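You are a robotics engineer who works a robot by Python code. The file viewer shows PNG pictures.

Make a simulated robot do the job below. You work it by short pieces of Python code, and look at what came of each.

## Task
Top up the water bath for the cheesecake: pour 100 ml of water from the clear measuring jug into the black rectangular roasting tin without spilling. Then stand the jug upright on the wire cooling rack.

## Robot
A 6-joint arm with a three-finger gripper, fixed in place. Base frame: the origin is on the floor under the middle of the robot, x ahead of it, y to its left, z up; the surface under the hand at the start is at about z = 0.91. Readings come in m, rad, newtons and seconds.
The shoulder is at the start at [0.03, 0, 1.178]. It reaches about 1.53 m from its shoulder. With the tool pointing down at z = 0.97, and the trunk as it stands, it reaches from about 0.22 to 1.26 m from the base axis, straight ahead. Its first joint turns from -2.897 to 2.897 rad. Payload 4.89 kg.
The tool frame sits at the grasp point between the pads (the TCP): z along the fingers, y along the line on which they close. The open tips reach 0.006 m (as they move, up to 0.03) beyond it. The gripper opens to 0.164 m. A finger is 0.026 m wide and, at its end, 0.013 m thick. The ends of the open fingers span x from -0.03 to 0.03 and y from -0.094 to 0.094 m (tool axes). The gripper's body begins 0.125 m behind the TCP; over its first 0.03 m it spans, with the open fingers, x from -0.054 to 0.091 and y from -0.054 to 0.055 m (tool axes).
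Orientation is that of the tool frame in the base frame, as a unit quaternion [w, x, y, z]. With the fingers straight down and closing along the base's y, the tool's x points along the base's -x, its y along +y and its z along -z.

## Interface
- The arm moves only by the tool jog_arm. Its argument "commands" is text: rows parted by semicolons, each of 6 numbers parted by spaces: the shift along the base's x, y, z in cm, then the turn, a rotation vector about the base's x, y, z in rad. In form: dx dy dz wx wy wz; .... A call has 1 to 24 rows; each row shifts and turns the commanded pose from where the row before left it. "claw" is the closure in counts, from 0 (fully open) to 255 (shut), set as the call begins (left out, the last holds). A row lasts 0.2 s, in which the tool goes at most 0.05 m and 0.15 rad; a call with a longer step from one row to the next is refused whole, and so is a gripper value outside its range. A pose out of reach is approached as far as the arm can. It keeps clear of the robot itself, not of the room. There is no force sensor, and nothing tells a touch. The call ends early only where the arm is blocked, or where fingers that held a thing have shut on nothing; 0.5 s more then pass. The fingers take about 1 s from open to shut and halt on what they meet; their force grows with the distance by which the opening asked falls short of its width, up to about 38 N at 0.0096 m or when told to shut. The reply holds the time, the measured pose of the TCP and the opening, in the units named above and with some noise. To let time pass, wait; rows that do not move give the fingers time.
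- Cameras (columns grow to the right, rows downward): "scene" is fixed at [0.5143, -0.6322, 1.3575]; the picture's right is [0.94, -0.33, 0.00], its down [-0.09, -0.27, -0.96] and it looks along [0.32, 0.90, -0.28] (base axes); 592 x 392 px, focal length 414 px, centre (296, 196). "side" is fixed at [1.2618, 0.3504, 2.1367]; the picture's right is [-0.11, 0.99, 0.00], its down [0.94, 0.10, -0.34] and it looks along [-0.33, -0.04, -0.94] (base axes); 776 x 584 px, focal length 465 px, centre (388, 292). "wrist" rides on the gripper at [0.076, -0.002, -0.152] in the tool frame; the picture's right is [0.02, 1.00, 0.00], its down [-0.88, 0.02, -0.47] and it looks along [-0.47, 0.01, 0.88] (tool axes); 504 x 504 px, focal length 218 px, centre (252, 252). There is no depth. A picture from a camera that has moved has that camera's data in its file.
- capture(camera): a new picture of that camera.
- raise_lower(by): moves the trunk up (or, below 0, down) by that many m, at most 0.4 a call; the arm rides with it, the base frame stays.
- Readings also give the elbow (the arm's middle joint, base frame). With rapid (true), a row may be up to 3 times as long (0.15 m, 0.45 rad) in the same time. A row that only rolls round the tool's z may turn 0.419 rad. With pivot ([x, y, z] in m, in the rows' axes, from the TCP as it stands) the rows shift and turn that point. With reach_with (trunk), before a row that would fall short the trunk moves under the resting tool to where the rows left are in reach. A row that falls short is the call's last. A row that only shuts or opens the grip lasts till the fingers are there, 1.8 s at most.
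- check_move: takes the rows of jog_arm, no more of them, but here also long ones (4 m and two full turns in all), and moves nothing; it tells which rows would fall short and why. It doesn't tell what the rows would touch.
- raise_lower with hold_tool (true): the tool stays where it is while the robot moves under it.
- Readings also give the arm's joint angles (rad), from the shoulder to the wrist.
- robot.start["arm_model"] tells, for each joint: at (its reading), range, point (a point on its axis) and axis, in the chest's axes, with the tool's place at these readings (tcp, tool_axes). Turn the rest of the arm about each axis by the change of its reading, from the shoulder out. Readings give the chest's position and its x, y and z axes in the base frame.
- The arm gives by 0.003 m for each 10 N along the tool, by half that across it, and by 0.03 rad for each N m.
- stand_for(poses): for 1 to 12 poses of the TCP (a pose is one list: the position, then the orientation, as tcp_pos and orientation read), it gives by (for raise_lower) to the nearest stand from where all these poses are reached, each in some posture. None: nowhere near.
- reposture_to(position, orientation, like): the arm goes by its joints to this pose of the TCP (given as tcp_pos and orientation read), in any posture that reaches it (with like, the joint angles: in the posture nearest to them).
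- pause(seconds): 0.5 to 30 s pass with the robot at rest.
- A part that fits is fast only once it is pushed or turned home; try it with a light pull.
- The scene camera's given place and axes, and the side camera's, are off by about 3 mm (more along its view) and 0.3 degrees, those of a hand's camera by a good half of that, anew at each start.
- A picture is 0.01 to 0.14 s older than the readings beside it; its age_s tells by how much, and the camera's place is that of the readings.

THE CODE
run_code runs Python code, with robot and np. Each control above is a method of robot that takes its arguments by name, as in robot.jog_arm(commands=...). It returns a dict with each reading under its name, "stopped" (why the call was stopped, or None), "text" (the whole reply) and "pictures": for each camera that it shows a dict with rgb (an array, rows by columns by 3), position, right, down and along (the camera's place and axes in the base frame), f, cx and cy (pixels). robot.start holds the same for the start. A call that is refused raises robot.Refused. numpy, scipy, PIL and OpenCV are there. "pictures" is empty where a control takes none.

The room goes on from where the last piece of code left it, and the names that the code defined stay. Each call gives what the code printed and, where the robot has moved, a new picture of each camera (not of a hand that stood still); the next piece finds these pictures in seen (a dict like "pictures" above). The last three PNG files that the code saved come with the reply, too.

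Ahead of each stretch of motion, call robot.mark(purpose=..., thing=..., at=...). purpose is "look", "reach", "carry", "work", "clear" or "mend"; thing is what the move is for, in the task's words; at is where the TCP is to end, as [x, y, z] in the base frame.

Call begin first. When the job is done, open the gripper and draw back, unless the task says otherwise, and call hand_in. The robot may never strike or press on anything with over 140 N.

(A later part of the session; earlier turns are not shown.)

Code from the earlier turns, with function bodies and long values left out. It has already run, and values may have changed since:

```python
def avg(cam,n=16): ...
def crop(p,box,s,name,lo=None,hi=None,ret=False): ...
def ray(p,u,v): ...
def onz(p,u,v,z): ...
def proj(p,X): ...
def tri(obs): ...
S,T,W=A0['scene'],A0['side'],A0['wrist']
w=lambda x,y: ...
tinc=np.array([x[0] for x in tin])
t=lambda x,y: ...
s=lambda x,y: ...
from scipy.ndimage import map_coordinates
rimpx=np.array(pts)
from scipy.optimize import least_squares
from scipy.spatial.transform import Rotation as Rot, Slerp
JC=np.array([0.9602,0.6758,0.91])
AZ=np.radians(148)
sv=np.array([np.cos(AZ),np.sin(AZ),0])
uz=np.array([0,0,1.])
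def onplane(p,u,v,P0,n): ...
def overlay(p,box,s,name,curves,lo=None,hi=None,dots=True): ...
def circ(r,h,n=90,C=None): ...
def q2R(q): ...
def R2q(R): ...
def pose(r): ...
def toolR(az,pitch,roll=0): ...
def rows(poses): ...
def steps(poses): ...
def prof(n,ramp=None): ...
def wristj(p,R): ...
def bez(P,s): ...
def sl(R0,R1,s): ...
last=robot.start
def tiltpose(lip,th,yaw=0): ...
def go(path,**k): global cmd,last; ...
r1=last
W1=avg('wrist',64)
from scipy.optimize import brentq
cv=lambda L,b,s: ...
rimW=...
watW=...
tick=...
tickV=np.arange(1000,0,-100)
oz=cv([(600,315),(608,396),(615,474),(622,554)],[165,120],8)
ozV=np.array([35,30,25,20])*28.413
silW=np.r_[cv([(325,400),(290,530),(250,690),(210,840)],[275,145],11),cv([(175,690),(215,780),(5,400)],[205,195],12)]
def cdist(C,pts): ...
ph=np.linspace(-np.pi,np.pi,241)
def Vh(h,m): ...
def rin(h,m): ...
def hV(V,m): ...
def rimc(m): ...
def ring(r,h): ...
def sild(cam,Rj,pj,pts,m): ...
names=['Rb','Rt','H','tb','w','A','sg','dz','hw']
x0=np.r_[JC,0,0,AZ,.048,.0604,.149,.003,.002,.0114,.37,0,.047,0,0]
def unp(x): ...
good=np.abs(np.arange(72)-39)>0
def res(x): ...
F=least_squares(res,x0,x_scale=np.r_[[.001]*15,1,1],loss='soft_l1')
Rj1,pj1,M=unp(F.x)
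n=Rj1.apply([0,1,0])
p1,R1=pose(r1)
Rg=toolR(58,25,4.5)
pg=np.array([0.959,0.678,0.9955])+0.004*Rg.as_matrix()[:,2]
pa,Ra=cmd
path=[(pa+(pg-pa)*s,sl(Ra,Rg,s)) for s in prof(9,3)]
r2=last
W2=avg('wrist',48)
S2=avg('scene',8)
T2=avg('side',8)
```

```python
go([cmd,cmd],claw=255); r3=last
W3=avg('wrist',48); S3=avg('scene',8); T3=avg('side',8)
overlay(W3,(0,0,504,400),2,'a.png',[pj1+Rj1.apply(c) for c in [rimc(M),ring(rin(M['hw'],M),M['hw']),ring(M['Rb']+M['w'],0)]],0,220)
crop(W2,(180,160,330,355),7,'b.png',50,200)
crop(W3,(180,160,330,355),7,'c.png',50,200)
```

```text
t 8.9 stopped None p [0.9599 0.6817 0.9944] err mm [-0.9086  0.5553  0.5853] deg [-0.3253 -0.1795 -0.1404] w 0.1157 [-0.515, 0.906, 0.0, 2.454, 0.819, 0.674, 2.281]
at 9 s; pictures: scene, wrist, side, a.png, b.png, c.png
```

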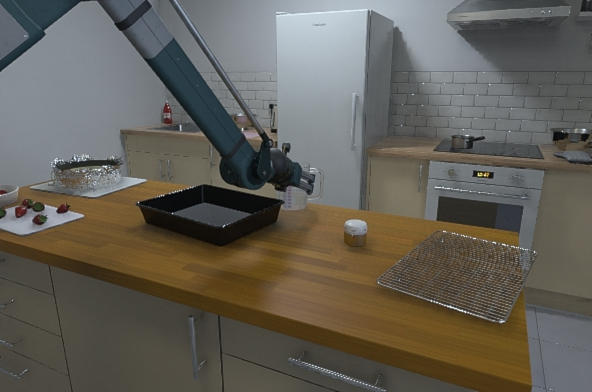

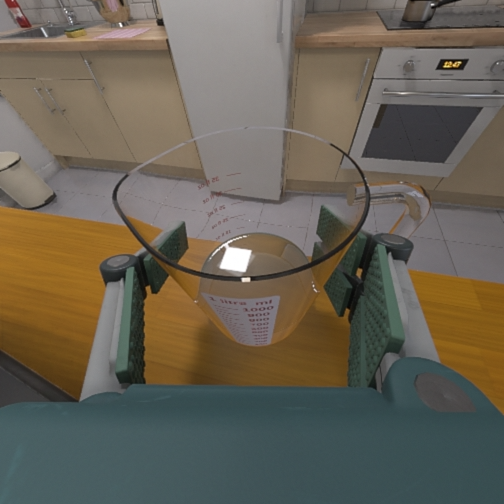

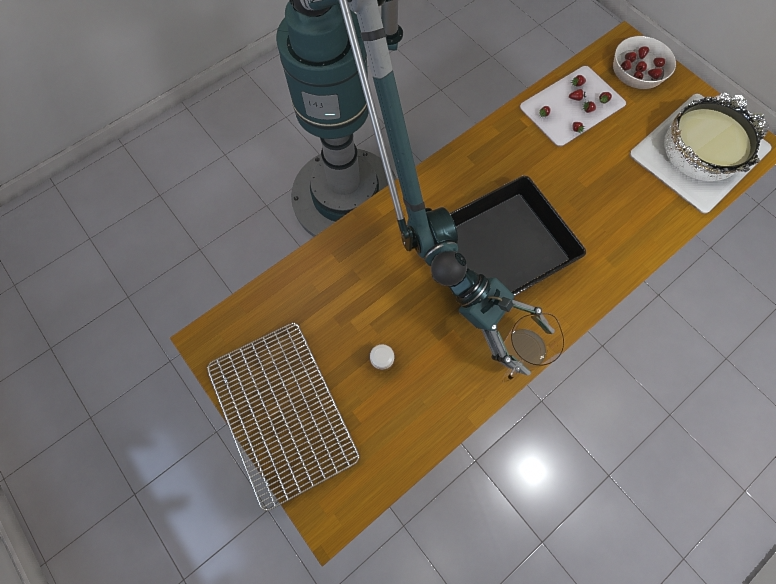

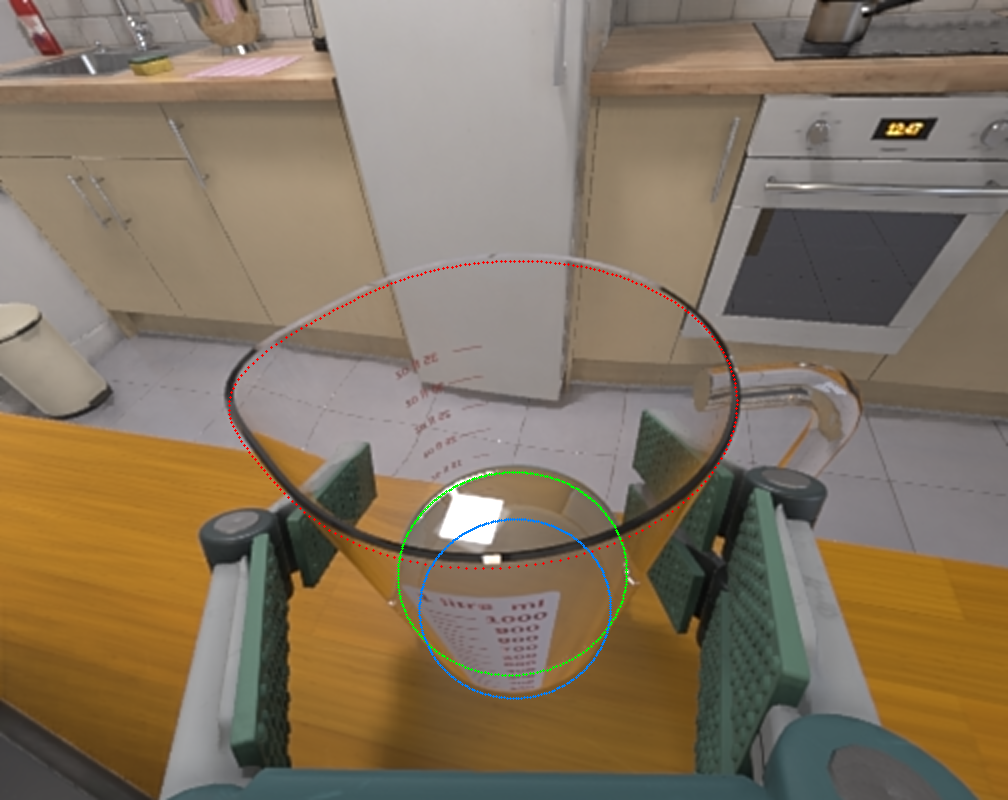

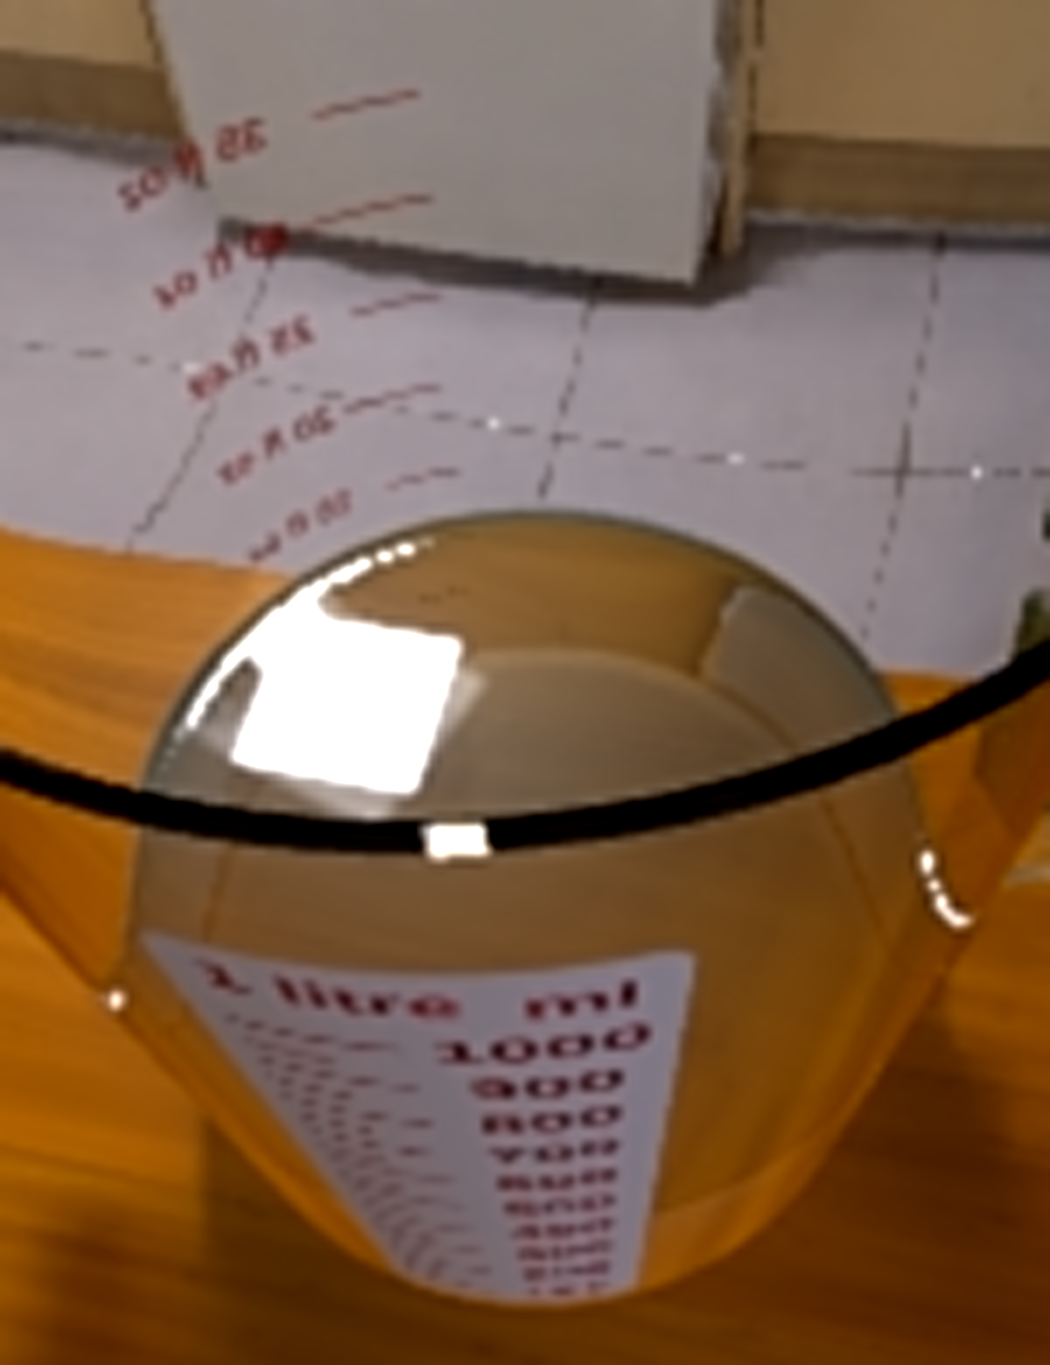

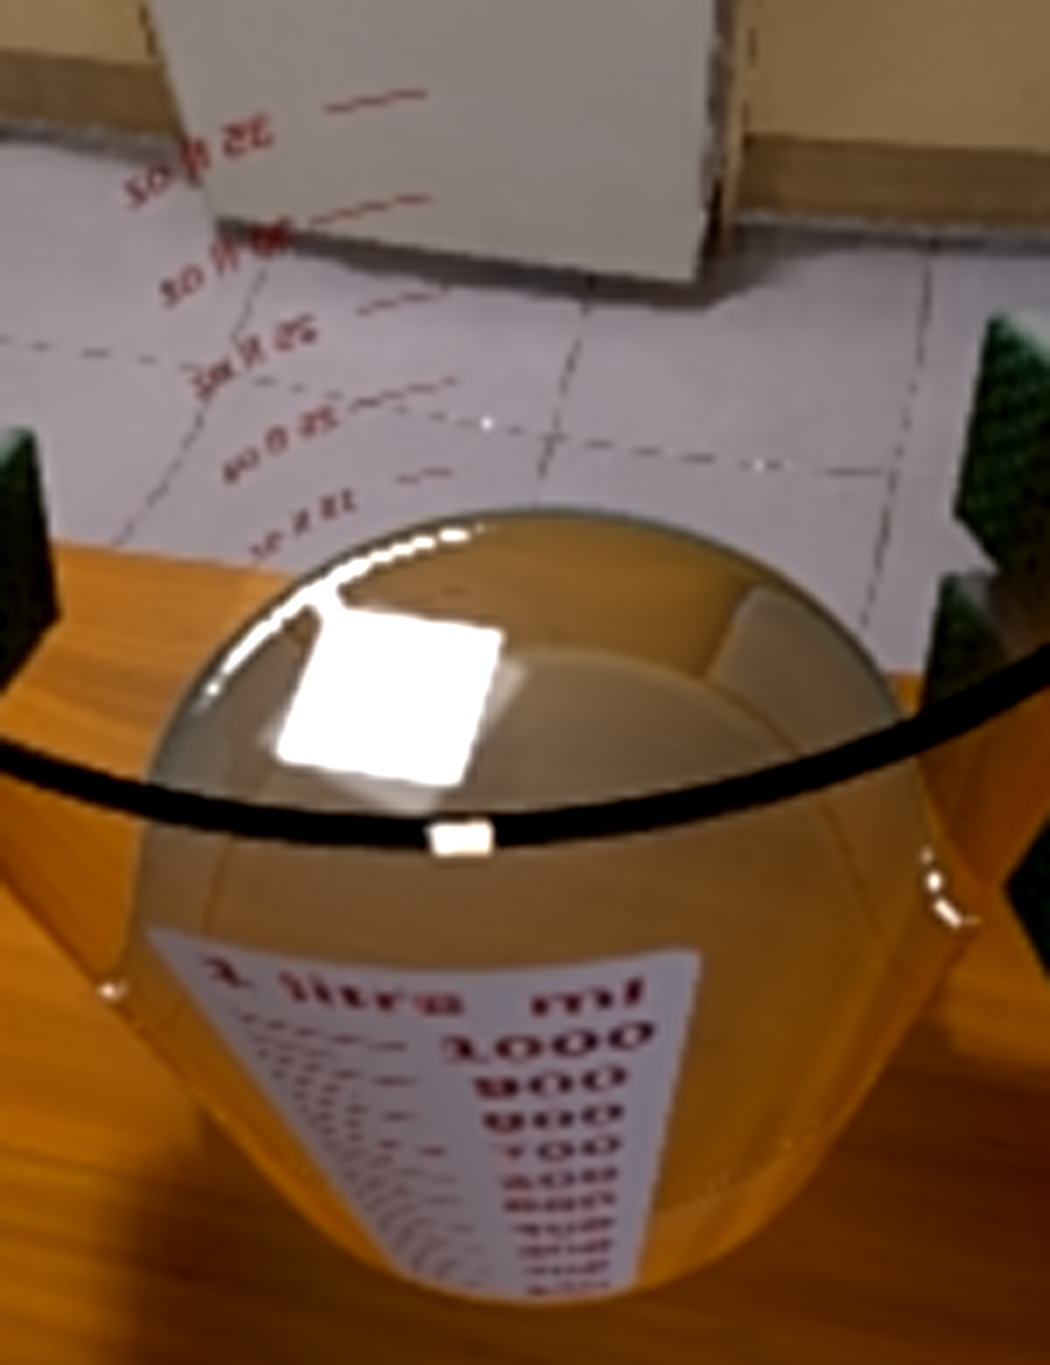

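```python
from scipy.ndimage import gaussian_filter1d
def samp(img,uv):
    if img.ndim==3: return np.stack([samp(img[...,k],uv) for k in range(3)],-1)
    return map_coordinates(img,[uv[...,1]-.5,uv[...,0]-.5],order=1)
def normals(C):
    D=np.gradient(C,axis=0);D/=np.linalg.norm(D,axis=1)[:,None];return np.c_[D[:,1],-D[:,0]],D
def bandpts(p,C,rng=5,half=None):
    N,D=normals(C);out=[];tt=np.arange(-rng-6,rng+6,.1)
    for i,(c,n,d) in enumerate(zip(C,N,D)):
        v=np.mean([samp(p['rgb'].mean(2) if 'g' not in p else p['g'],c+k*d+tt[:,None]*n) for k in(-1,0,1)],0)
        k=int((half[i]+1.3)*10);vs=gaussian_filter1d(v,max(3,half[i]*6))
        a=vs-np.roll(v,k);b=vs-np.roll(v,-k);sc=np.where(a*b>0,np.minimum(abs(a),abs(b)),0);sc[abs(tt)>rng]=0
        j=sc.argmax()
        if sc[j]<6: continue
        gr=np.gradient(gaussian_filter1d(v,4))*np.sign(a[j]); j0=j-k+gr[j-k:j].argmax(); j1=j+gr[j:j+k].argmin()
        out.append(c+(tt[j0]+tt[j1])/2*n)
    return np.array(out)
def getrim(p,Rj,pj,m,rng=5):
    p['g']=p['rgb'].mean(2)
    X=rimc(m)[::3];C=proj(p,pj+Rj.apply(X));rad=X*[1,1,0];rad/=np.linalg.norm(rad,axis=1)[:,None]
    N,_=normals(C);half=np.abs(((proj(p,pj+Rj.apply(X+rad*.0011))-C)*N).sum(1))
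    return bandpts(p,C,rng,half)
rim1=getrim(W1,Rj1,pj1,M,2);rim2=getrim(W2,Rj1,pj1,M);print(len(rim1),len(rim2))
b=[180,160]
oz2=cv([(405,95),(415,199),(425,297),(425,388),(442,471)],b,7);ozV2=np.array([35,30,25,20,15])*28.413
tick2=cv([(375,1047),(405,1087),(420,1123),(415,1151),(440,1180)],b,7);tickV2=[1000,900,800,700,600]
def edgepts(p,C,rng=4,sign=0):
    N,D=normals(C);out=[];tt=np.arange(-rng-2,rng+2,.1)
    for c,n,d in zip(C,N,D):
        v=np.mean([samp(p['rgb'],c+k*d+tt[:,None]*n) for k in(-1,0,1)],0)
        gr=np.gradient(gaussian_filter1d(v,4,axis=0),axis=0)
        sc=np.linalg.norm(gr,axis=1) if sign==0 else sign*gr[:,0]
        sc[abs(tt)>rng]=0;out.append(c+tt[sc.argmax()]*n)
    return np.array(out)
C=proj(W2,pj1+Rj1.apply(ring(rin(M['hw'],M),M['hw']+.002)))
sel=(C[:,1]<257)&(C[:,0]>243)
wat2=edgepts(W2,C[sel][::2],3); 
def refr_line(cam,Rj,pj,q,m,n=1.5):
    # ray in the jug frame after the near wall
    o=Rj.inv().apply(cam['position']-pj);d=Rj.inv().apply(ray(cam,*q));k=(m['Rt']-m['Rb'])/m['H']
    for r0,eta in((m['Rb']+m['w'],1/n),(m['Rb'],n)):
        a=d[0]**2+d[1]**2-(k*d[2])**2;bb=o[0]*d[0]+o[1]*d[1]-k*d[2]*(r0+k*o[2]);c=o[0]**2+o[1]**2-(r0+k*o[2])**2
        t=(-bb-np.sqrt(max(bb*bb-a*c,0)))/a;X=o+t*d
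        if eta<1 and X[2]>m['H']: return o,d
        N=np.array([X[0],X[1],-k*(r0+k*X[2])]);N/=np.linalg.norm(N);ci=-d@N
        d=eta*d+(eta*ci-np.sqrt(max(1-eta*eta*(1-ci*ci),1e-6)))*N;o=X
    return o,d
def res(x):
    Rj,pj,m=unp(x);r=[]
    for cam,dx,rimp,tk,tv in((W1,x[17:23],rim1,np.r_[tick,oz],np.r_[tickV,ozV]),(W2,x[23:29],rim2,np.r_[tick2,oz2],np.r_[tickV2,ozV2])):
        dR=Rot.from_rotvec(dx[3:]);R_=dR*Rj;p_=cam['position']+dR.apply(pj-cam['position'])+dx[:3]
        pr=lambda X:proj(cam,p_+R_.apply(X))
        r.append(cdist(pr(rimc(m)),rimp)/.25)
        for q,V in zip(tk,tv):
            h=hV(V,m); r.append(cdist(pr(ring(rin(h,m)+(m['w'] if V%100==0 else .6*m['w'])+.0002,h)),[q])/.2)
        if cam is W2: r.append(cdist(pr(ring(rin(m['hw'],m),m['hw'])),wat2)/.3)
        else:
            r.append(sild(W1,R_,p_,silW[:6],m)/.0005)
            for q in watW[[2,3,4,5,6,7,8,9,15,16,17,18,19]]:
                o,d=refr_line(W1,R_,p_,q,m);X=o+d*(m['hw']-o[2])/d[2];r.append([(np.hypot(X[0],X[1])-rin(m['hw'],m))/.0006])
        r.append(np.r_[dx[:3]/.001,dx[3:]/.003])
    r.append(cdist(proj(T,pj+Rj.apply(rimc(m)))+x[15:17],rimpx[good])/.15)
    r.append([(x[2]-.91)/.002,x[3]/.001,x[4]/.001,(m['w']-.002)/.0005,(m['tb']-.003)/.001,x[15]/1.5,x[16]/1.5])
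    return np.concatenate(r)
F2=least_squares(res,np.r_[F.x,np.zeros(12)],x_scale=np.r_[[.001]*15,1,1,[.001]*12],loss='soft_l1',max_nfev=25)
Rj2,pj2,M=unp(F2.x); print(F2.x[:6],np.degrees(F2.x[5]),{k:round(float(v),5) for k,v in M.items()},F2.x[15:],Vh(M['hw'],M)); print(F2.fun.round(1))
dx=F2.x[23:29];dR=Rot.from_rotvec(dx[3:]);Rj2=dR*Rj2;pj2=W2['position']+dR.apply(pj2-W2['position'])+dx[:3]
overlay(W2,(100,115,380,360),4,'a.png',[pj2+Rj2.apply(c) for c in [rimc(M),ring(rin(M['hw'],M),M['hw']),ring(M['Rb']+M['w'],0)]],0,220)
# spout-side profile from the earlier view
dx=F2.x[17:23];dR=Rot.from_rotvec(dx[3:]);Ra_,pa_,_=unp(F2.x);Rj1=dR*Ra_;pj1=W1['position']+dR.apply(pa_-W1['position'])+dx[:3]
hh=np.linspace(0,M['H'],60)
overlay(W1,(165,150,245,275),9,'b.png',[pj1+Rj1.apply(np.c_[(rin(hh,M)+M['w'])*np.cos(a),(rin(hh,M)+M['w'])*np.sin(a),hh]) for a in(0.35,)],30,200)
```

```text
74 76
[0.9588 0.6793 0.9063 0.0001 0.0001 2.5953] 148.70125179400873 {'Rb': 0.04808, 'Rt': 0.06015, 'H': 0.14967, 'tb': 0.00251, 'w': 0.00279, 'A': 0.01154, 'sg': 0.39051, 'dz': 0.00014, 'hw': 0.04783} [-1.0733  0.1083  0.0002 -0.0004 -0.001  -0.0011  0.0005  0.0016 -0.0006  0.0007  0.0001  0.0013 -0.001  -0.0024] 357.6571139647393
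[-0.4 -0.4 -0.8 -0.6 -0.7 -0.3 -0.6 -0.7  0.   0.3  0.   0.2  0.1  0.2 -0.1  0.   0.6  0.2  0.3  0.5  0.5  0.5  0.3  0.6  0.4  0.  -0.2  0.1 -0.1
  0.1  0.3 -0.1 -0.4 -0.4 -1.2 -0.3  0.8  3.4  5.5  0.8  0.2  0.4  0.5  0.3  0.1  0.3 -0.3 -1.  -0.5  0.2 -7.4  0.2 -0.1 -5.1 -2.5  0.5 -0.2  0.
  0.5  0.2  0.3  0.3  0.   0.4 -0.   0.2  0.8  1.5  0.9  0.1 -0.7 -0.1  5.7 -0.4 -0.3 -1.1 -0.5  1.5 -0.8 -1.1  0.9 -0.7 -1.5  0.6  0.2  0.6  1.4
 -0.5  0.5  0.1  0.2 -0.2 -2.1 -2.1 -1.2 -1.3 -1.4 -0.4 -0.7 -1.1 -2.  -3.2  0.5 -0.  -0.5 -0.5 -0.   0.2 -0.4 -1.  -0.4  0.2  0.5 -1.5 -0.5 -0.2
 -0.2  0.1 -0.4 -0.6 -0.3  0.2 -0.3  0.1  0.1 -0.4  0.3  0.7  0.8 -0.4 -1.   0.5  0.5  0.2  0.3 -0.1  0.2  0.2  0.3  1.1  0.3  0.4 -0.4  0.3 -0.4
 -0.1  0.4  0.   0.5  0.2 -0.4 -0.   0.1 -0.4 -0.9 -0.6 -0.1 -0.  -0.4  4.1  0.5  0.5  0.2 -0.2 -0.   0.  -1.  -0.3  1.9 -0.4 -0.7 -0.2 -0.3 -0.1
  0.  -0.2 -0.1  0.6  0.4  0.   1.7  0.3  0.5  0.1  0.   0.  -0.3 -1.3 -1.7 -0.6 -0.2  1.2  0.9  0.7 -0.2 -0.3 -1.3 -0.4 -0.2  2.8  1.3  1.2  1.1
  0.7  0.7  0.6  0.6  0.3  0.6  0.7  0.   0.1 -0.1 -0.4 -0.3 -0.1 -0.3  0.1 -0.  -0.2 -0.6 -0.4 -0.2  0.4  0.3  0.2 -0.6  0.7  0.1  0.4 -0.3 -0.8
  0.2 -0.6 -0.6  0.8 -1.3  1.3 -1.2  0.  -0.1 -0.5 -0.2 -0.5  0.   0.5  0.1  0.8 -0.1 -0.7  0.3  2.2 -0.7  1.2  0.6  0.8  0.4  0.4  0.2  0.1  0.1
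 -0.2 -0.9 -0.6 -1.1 -1.1  0.5 -1.9  0.9  0.8  0.4  0.5 -0.6 -0.8  0.   0.1 -0.1  0.   0.  -0.1  0.6  0.1  0.  -1.3  0.1  1.3  0.5 -0.4 -0.9  0.2
  2.1  0.1  0.3  0.  -0.5  0.4  0.2 -0.7 -0.7  0.7  1.4 -0.8  1.8 -1.8  0.1  0.1  1.6 -0.5 -0.7  0.1]
at 9 s; pictures: a.png, b.png
```

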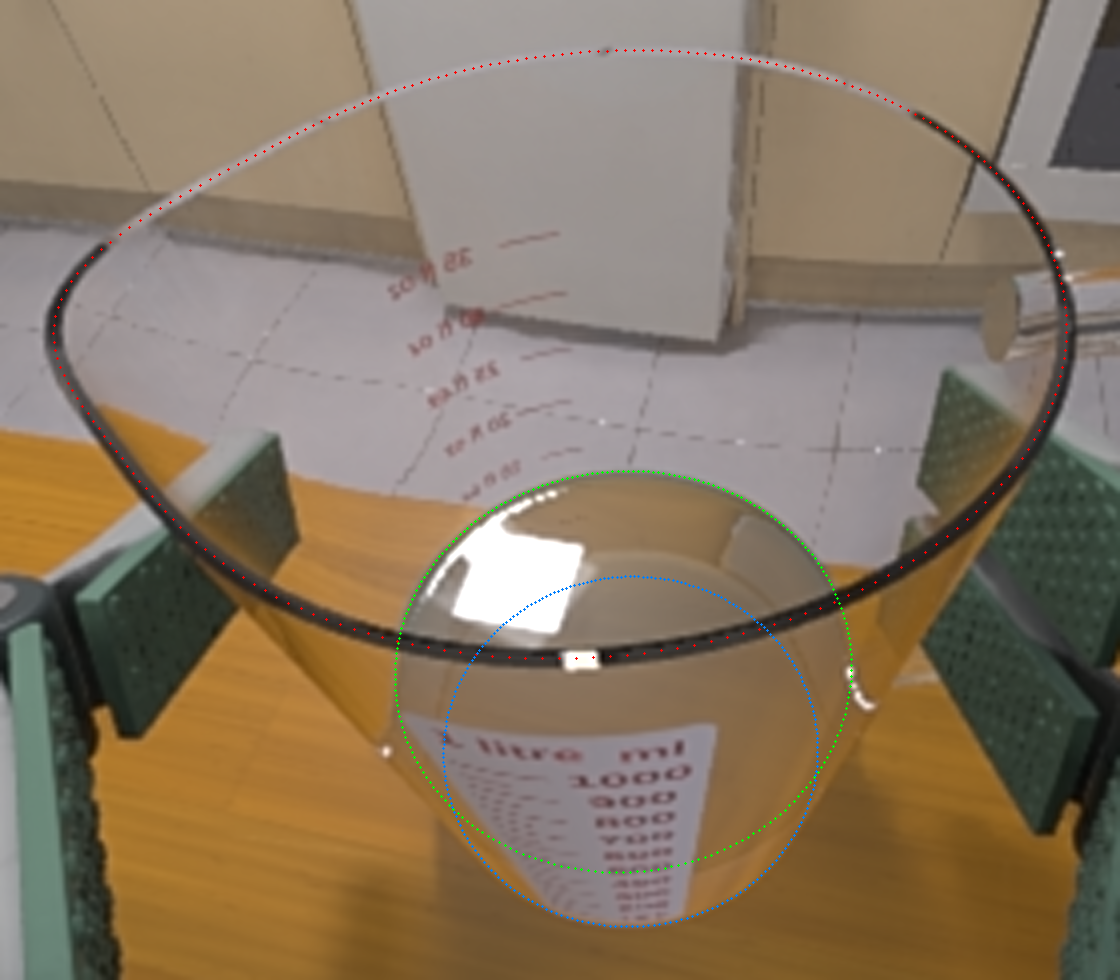

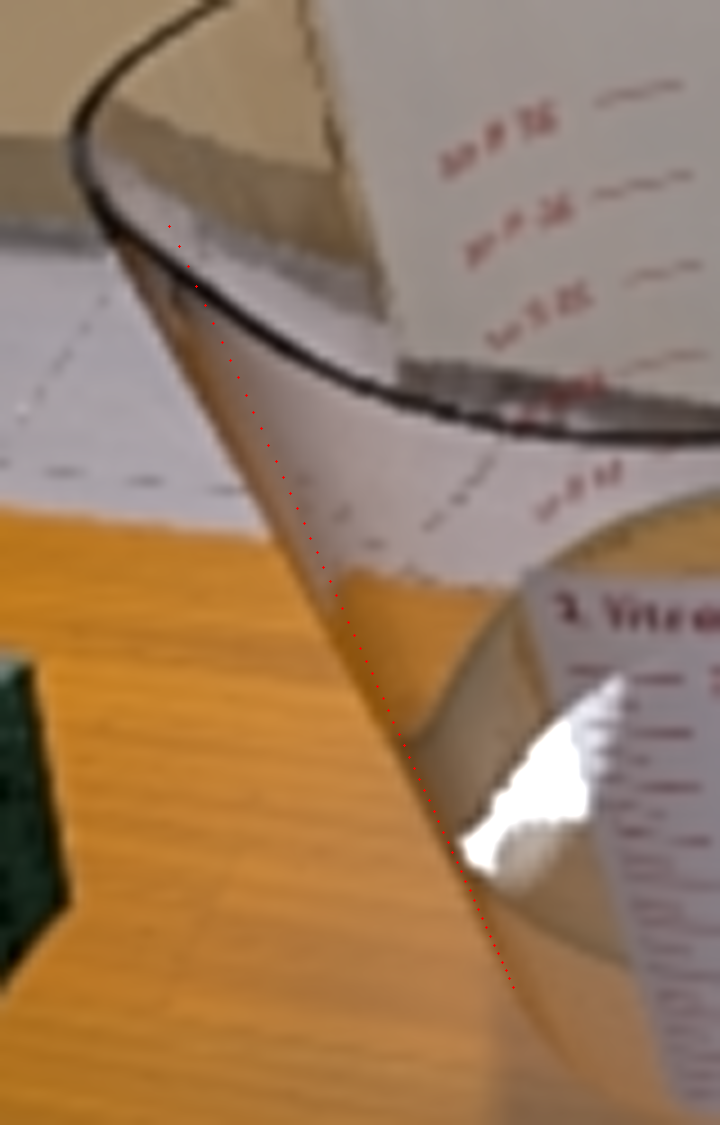

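```python
def rsp(phi,h,m,spout=1,h0=.065,pw=1.3):
    return rin(h,m)+spout*m['A']*np.exp(-(phi/m['sg'])**2)*np.clip((h-h0)/(m['H']-h0),0,None)**pw
def cells(m,spout):
    nh,na,nr=120,120,40
    h=m['tb']+(np.arange(nh)+.5)/nh*(m['H']-m['tb']);a=(np.arange(na)+.5)/na*2*np.pi-np.pi;u=(np.arange(nr)+.5)/nr
    h,a,u=np.meshgrid(h,a,u,indexing='ij');R=rsp(a,h,m,spout)
    return np.c_[(R*u*np.cos(a)).ravel(),(R*u*np.sin(a)).ravel(),h.ravel()],(R*R*u/nr*2*np.pi/na*(m['H']-m['tb'])/nh).ravel()*1e6
CE={k:cells(M,k) for k in(0,1)}
def vol(n,d,k=1):
    X,w_=CE[k];return float((np.clip((d-X@n)/.0015+.5,0,1)*w_).sum())
def upv(th): th=np.radians(th);return np.array([-np.sin(th),0,np.cos(th)])
LIP=np.array([M['Rt']+M['A'],0,M['H']]);LIP0=np.array([M['Rt'],0,M['H']])
for th in range(50,72,1):
    n=upv(th);print(th,round(vol(n,n@LIP,1)),round(vol(n,n@LIP,0)),round(vol(n,n@LIP0,0)))
p2,R2=pose(r2)
Rtj=R2.inv()*Rj2; ptj=R2.inv().apply(pj2-p2); print(ptj,Rtj.as_matrix())
def jugR(az,th): return Rot.from_euler('ZY',[az,th],degrees=True)
def toolfor(lip,az,th):
    Rj=jugR(az,th);R=Rj*Rtj.inv();return np.array(lip)-R.apply(ptj+Rtj.apply(LIP)),R
def box(x,y,z,n=7): return np.array(np.meshgrid(np.linspace(*x,n),np.linspace(*y,n),np.linspace(*z,n))).reshape(3,-1).T
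parts=dict(f1=box((-.018,.018),(-.088,-.058),(-.065,-.035)),f1t=box((-.013,.013),(-.075,-.058),(-.04,.026)),f2=box((-.034,.034),(.058,.088),(-.065,.026)),body=box((-.06,.05),(-.056,.056),(-.22,-.125)),cam=box((.05,.11),(-.025,.025),(-.19,-.135)))
e1=tinc[1]-tinc[0]+tinc[2]-tinc[3];e1[2]=0;e1/=np.linalg.norm(e1);e2=np.array([e1[1],-e1[0],0]);TC=tinc.mean(0)
def clear(p,R):
    o={}
    PP=dict(parts);PP['jug']=ptj+Rtj.apply(np.concatenate([np.c_[(rsp(ph,h,M)+.003)*np.cos(ph),(rsp(ph,h,M)+.003)*np.sin(ph),np.full(len(ph),h)] for h in np.linspace(0,.15,16)]))
    for k,X in PP.items(): o[k]=round(float((p+R.apply(X))[:,2].min()-.978),3)
    return o
for th,z in((0,1.17),(30,1.125),(50,1.08),(57,1.06),(63,1.045),(68,1.04)):
    q=toolfor([.675,.61,z],148.7,th);print(th,q[0],clear(*q),wristj(*q))
```

```text
50 540 528 655
51 514 502 632
52 487 476 610
53 461 449 586
54 434 423 561
55 408 397 536
56 383 372 511
57 357 347 486
58 333 323 461
59 309 299 436
60 286 276 412
61 263 254 388
62 241 232 364
63 220 212 341
64 199 191 319
65 180 172 297
66 161 154 275
67 142 136 254
68 125 119 234
69 109 103 214
70 93 88 195
71 78 74 176
[-0.08    0.0071  0.0356] [[-0.077  -0.4279  0.9006]
 [-0.9968  0.0145 -0.0783]
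 [ 0.0205 -0.9037 -0.4276]]
0 [0.7373 0.5747 1.1082] {'f1': 0.133, 'f1t': 0.112, 'f2': 0.082, 'body': 0.125, 'cam': 0.231, 'jug': 0.042} [-0.5383  0.8001  0.6609  2.3116  0.603   0.3422  1.2352]
30 [0.7555 0.5636 1.1072] {'f1': 0.09, 'f1t': 0.076, 'f2': 0.116, 'body': 0.104, 'cam': 0.211, 'jug': 0.028} [-0.597   0.4762  0.4425  2.1386  0.5663  0.3645  1.2202]
50 [0.7559 0.5634 1.0951] {'f1': 0.053, 'f1t': 0.048, 'f2': 0.129, 'body': 0.075, 'cam': 0.17, 'jug': 0.022} [-0.6467  0.1407  0.2978  2.1533  0.5367  0.3825  1.1814]
57 [0.7537 0.5647 1.0863] {'f1': 0.037, 'f1t': 0.035, 'f2': 0.129, 'body': 0.062, 'cam': 0.15, 'jug': 0.018} [-0.6649 -0.0289  0.2529  2.2111  0.5261  0.3889  1.1606]
63 [0.751  0.5664 1.0807] {'f1': 0.026, 'f1t': 0.027, 'f2': 0.13, 'body': 0.053, 'cam': 0.134, 'jug': 0.017} [-0.6805 -0.2094  0.2189  2.2956  0.5172  0.3944  1.1437]
68 [0.748  0.5682 1.0832] {'f1': 0.025, 'f1t': 0.028, 'f2': 0.139, 'body': 0.053, 'cam': 0.127, 'jug': 0.025} [-0.6934 -0.3909  0.195   2.3969  0.5099  0.3988  1.1364]
at 9 s; pictures: none, as the robot has not moved
```

```python
LXY=TC[:2]+0.015*sv[:2]; JAZ=148.7
pa,Ra=cmd; pe,Re=toolfor([*LXY,1.065],JAZ,50)
ss=prof(24,6); sr=np.r_[np.zeros(10),prof(14,6)]
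path=[(bez([pa,pa+[0,0,.14],pa+[0,0,.16],pe+[0.02,0.01,.04],pe+[0,0,.02],pe],s),sl(Ra,Re,r)) for s,r in zip(ss,sr)]
print(steps(path))
for q in path:
    l=q[0]+q[1].apply(ptj+Rtj.apply(LIP))-TC
    print(q[0],'lip in tin',round(l@e1,3),round(l@e2,3),clear(*q))
print(robot.check_move(commands=rows(path))['text'])
```

```text
(np.float64(0.025363827665964515), 0.10909339669371494)
[0.9608 0.6811 0.9938] lip in tin -0.043 0.25 {'f1': 0.019, 'f1t': -0.002, 'f2': -0.033, 'body': 0.01, 'cam': 0.116, 'jug': -0.072}
[0.9608 0.6811 0.9945] lip in tin -0.043 0.25 {'f1': 0.02, 'f1t': -0.002, 'f2': -0.032, 'body': 0.011, 'cam': 0.117, 'jug': -0.072}
[0.9608 0.6811 1.0001] lip in tin -0.043 0.25 {'f1': 0.025, 'f1t': 0.004, 'f2': -0.027, 'body': 0.016, 'cam': 0.122, 'jug': -0.066}
[0.9608 0.6811 1.0135] lip in tin -0.043 0.25 {'f1': 0.039, 'f1t': 0.017, 'f2': -0.013, 'body': 0.03, 'cam': 0.136, 'jug': -0.053}
[0.9603 0.6809 1.0342] lip in tin -0.043 0.249 {'f1': 0.059, 'f1t': 0.038, 'f2': 0.008, 'body': 0.05, 'cam': 0.156, 'jug': -0.032}
[0.9584 0.6799 1.0581] lip in tin -0.043 0.247 {'f1': 0.083, 'f1t': 0.062, 'f2': 0.032, 'body': 0.074, 'cam': 0.18, 'jug': -0.008}
[0.9536 0.6774 1.0802] lip in tin -0.042 0.242 {'f1': 0.105, 'f1t': 0.084, 'f2': 0.054, 'body': 0.096, 'cam': 0.202, 'jug': 0.014}
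[0.9452 0.673  1.0974] lip in tin -0.041 0.232 {'f1': 0.122, 'f1t': 0.101, 'f2': 0.071, 'body': 0.113, 'cam': 0.219, 'jug': 0.031}
[0.9331 0.6668 1.1098] lip in tin -0.039 0.219 {'f1': 0.135, 'f1t': 0.114, 'f2': 0.083, 'body': 0.126, 'cam': 0.232, 'jug': 0.044}
[0.9175 0.6587 1.1181] lip in tin -0.036 0.201 {'f1': 0.143, 'f1t': 0.122, 'f2': 0.092, 'body': 0.134, 'cam': 0.24, 'jug': 0.052}
[0.8989 0.649  1.1229] lip in tin -0.033 0.181 {'f1': 0.148, 'f1t': 0.127, 'f2': 0.096, 'body': 0.139, 'cam': 0.245, 'jug': 0.057}
[0.8781 0.6383 1.1249] lip in tin -0.03 0.158 {'f1': 0.15, 'f1t': 0.129, 'f2': 0.098, 'body': 0.141, 'cam': 0.247, 'jug': 0.059}
[0.856  0.6268 1.1244] lip in tin -0.025 0.133 {'f1': 0.148, 'f1t': 0.127, 'f2': 0.099, 'body': 0.141, 'cam': 0.247, 'jug': 0.058}
[0.8335 0.6152 1.1222] lip in tin -0.019 0.107 {'f1': 0.144, 'f1t': 0.123, 'f2': 0.101, 'body': 0.141, 'cam': 0.246, 'jug': 0.053}
[0.8118 0.604  1.1185] lip in tin -0.012 0.081 {'f1': 0.135, 'f1t': 0.114, 'f2': 0.102, 'body': 0.136, 'cam': 0.241, 'jug': 0.047}
[0.7918 0.5936 1.1138] lip in tin -0.004 0.057 {'f1': 0.122, 'f1t': 0.103, 'f2': 0.103, 'body': 0.126, 'cam': 0.233, 'jug': 0.039}
[0.7744 0.5846 1.1085] lip in tin 0.002 0.036 {'f1': 0.107, 'f1t': 0.09, 'f2': 0.104, 'body': 0.115, 'cam': 0.223, 'jug': 0.031}
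[0.7602 0.5773 1.1028] lip in tin 0.008 0.019 {'f1': 0.092, 'f1t': 0.077, 'f2': 0.106, 'body': 0.103, 'cam': 0.212, 'jug': 0.024}
[0.7497 0.5719 1.0971] lip in tin 0.012 0.007 {'f1': 0.078, 'f1t': 0.065, 'f2': 0.108, 'body': 0.092, 'cam': 0.199, 'jug': 0.018}
[0.743  0.5684 1.0914] lip in tin 0.014 -0.001 {'f1': 0.064, 'f1t': 0.054, 'f2': 0.11, 'body': 0.081, 'cam': 0.185, 'jug': 0.013}
[0.7398 0.5668 1.0865] lip in tin 0.015 -0.005 {'f1': 0.053, 'f1t': 0.044, 'f2': 0.112, 'body': 0.072, 'cam': 0.173, 'jug': 0.009}
[0.7388 0.5663 1.083 ] lip in tin 0.015 -0.006 {'f1': 0.045, 'f1t': 0.038, 'f2': 0.113, 'body': 0.065, 'cam': 0.164, 'jug': 0.008}
[0.7386 0.5662 1.081 ] lip in tin 0.014 -0.006 {'f1': 0.04, 'f1t': 0.034, 'f2': 0.114, 'body': 0.062, 'cam': 0.158, 'jug': 0.007}
[0.7386 0.5662 1.0801] lip in tin 0.014 -0.006 {'f1': 0.038, 'f1t': 0.033, 'f2': 0.114, 'body': 0.06, 'cam': 0.156, 'jug': 0.007}
[0.7386 0.5662 1.0801] lip in tin 0.014 -0.006 {'f1': 0.038, 'f1t': 0.033, 'f2': 0.114, 'body': 0.06, 'cam': 0.155, 'jug': 0.007}
every row is in reach
at 9 s; pictures: scene, wrist, side
```

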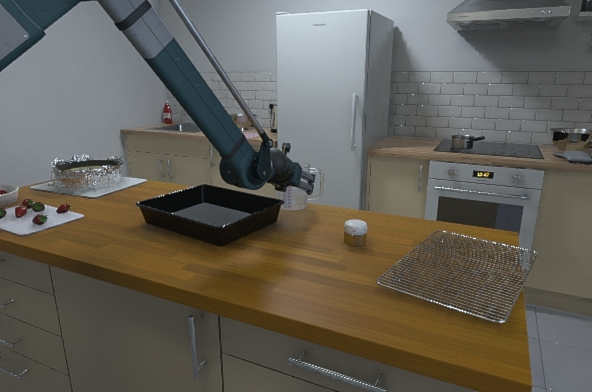

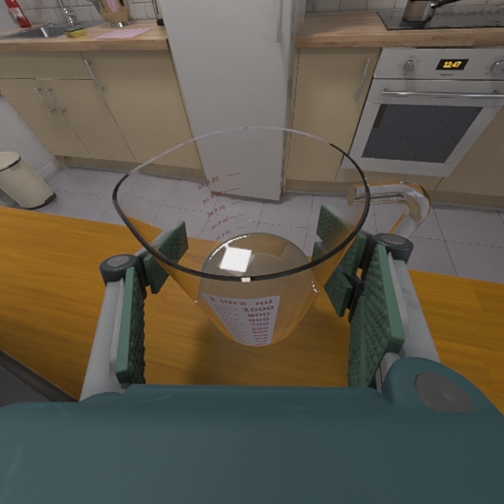

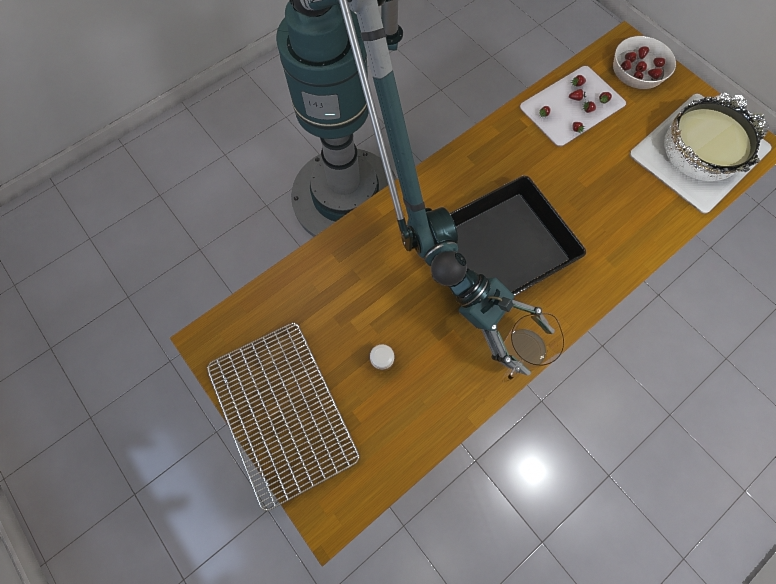

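```python
robot.mark(purpose='carry',thing='clear measuring jug to the roasting tin',at=pe.tolist())
go(path); r4=last
def snap(n=48):
    d=dict(W=avg('wrist',n),S=avg('scene',8),T=avg('side',8),r=last,cmd=cmd);return d
def camR(c): return Rot.from_matrix(np.c_[c['right'],c['down'],c['along']])
Rcj=camR(W2).inv()*Rj2; pcj=camR(W2).inv().apply(pj2-W2['position'])
def jugpose(c): return camR(c)*Rcj,c['position']+camR(c).apply(pcj)
def waterline(n,d,m=M,spout=1,**k):
    out=[]
    for a in ph:
        f=lambda h:rsp(a,h,m,spout,**k)*(n[0]*np.cos(a)+n[1]*np.sin(a))+n[2]*h-d
        if f(m['tb'])*f(m['H'])<0:
            h=brentq(f,m['tb'],m['H']);r=rsp(a,h,m,spout,**k);out.append([r*np.cos(a),r*np.sin(a),h])
    return np.array(out)
def dV(n,V,k=1): return brentq(lambda d:vol(n,d,k)-V,-.1,.2,xtol=1e-6)
K4=snap(); Rj,pj=jugpose(K4['W']); n=Rj.inv().apply(uz); print(n,np.degrees(np.arctan2(-n[0],n[2])))
cs=[pj+Rj.apply(c) for c in [rimc(M),waterline(n,dV(n,357))[::3]]]
overlay(K4['W'],(90,110,400,380),4,'a.png',cs,0,200)
crop(K4['W'],(90,110,400,380),4,'b.png',0,160)
overlay(K4['T'],(440,190,560,310),8,'c.png',cs,0,160)
```

```text
t 14.2 stopped None p [0.7398 0.5684 1.082 ] err mm [1.2056 2.1975 1.947 ] deg [-0.0767  0.1167 -0.0208] w 0.1157 [-0.668, 0.572, 0.0, 2.761, 0.07, 0.297, 2.227]
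[-0.766   0.0005  0.6429] 49.991607794664276
at 15 s; pictures: scene, wrist, side, a.png, b.png, c.png
```

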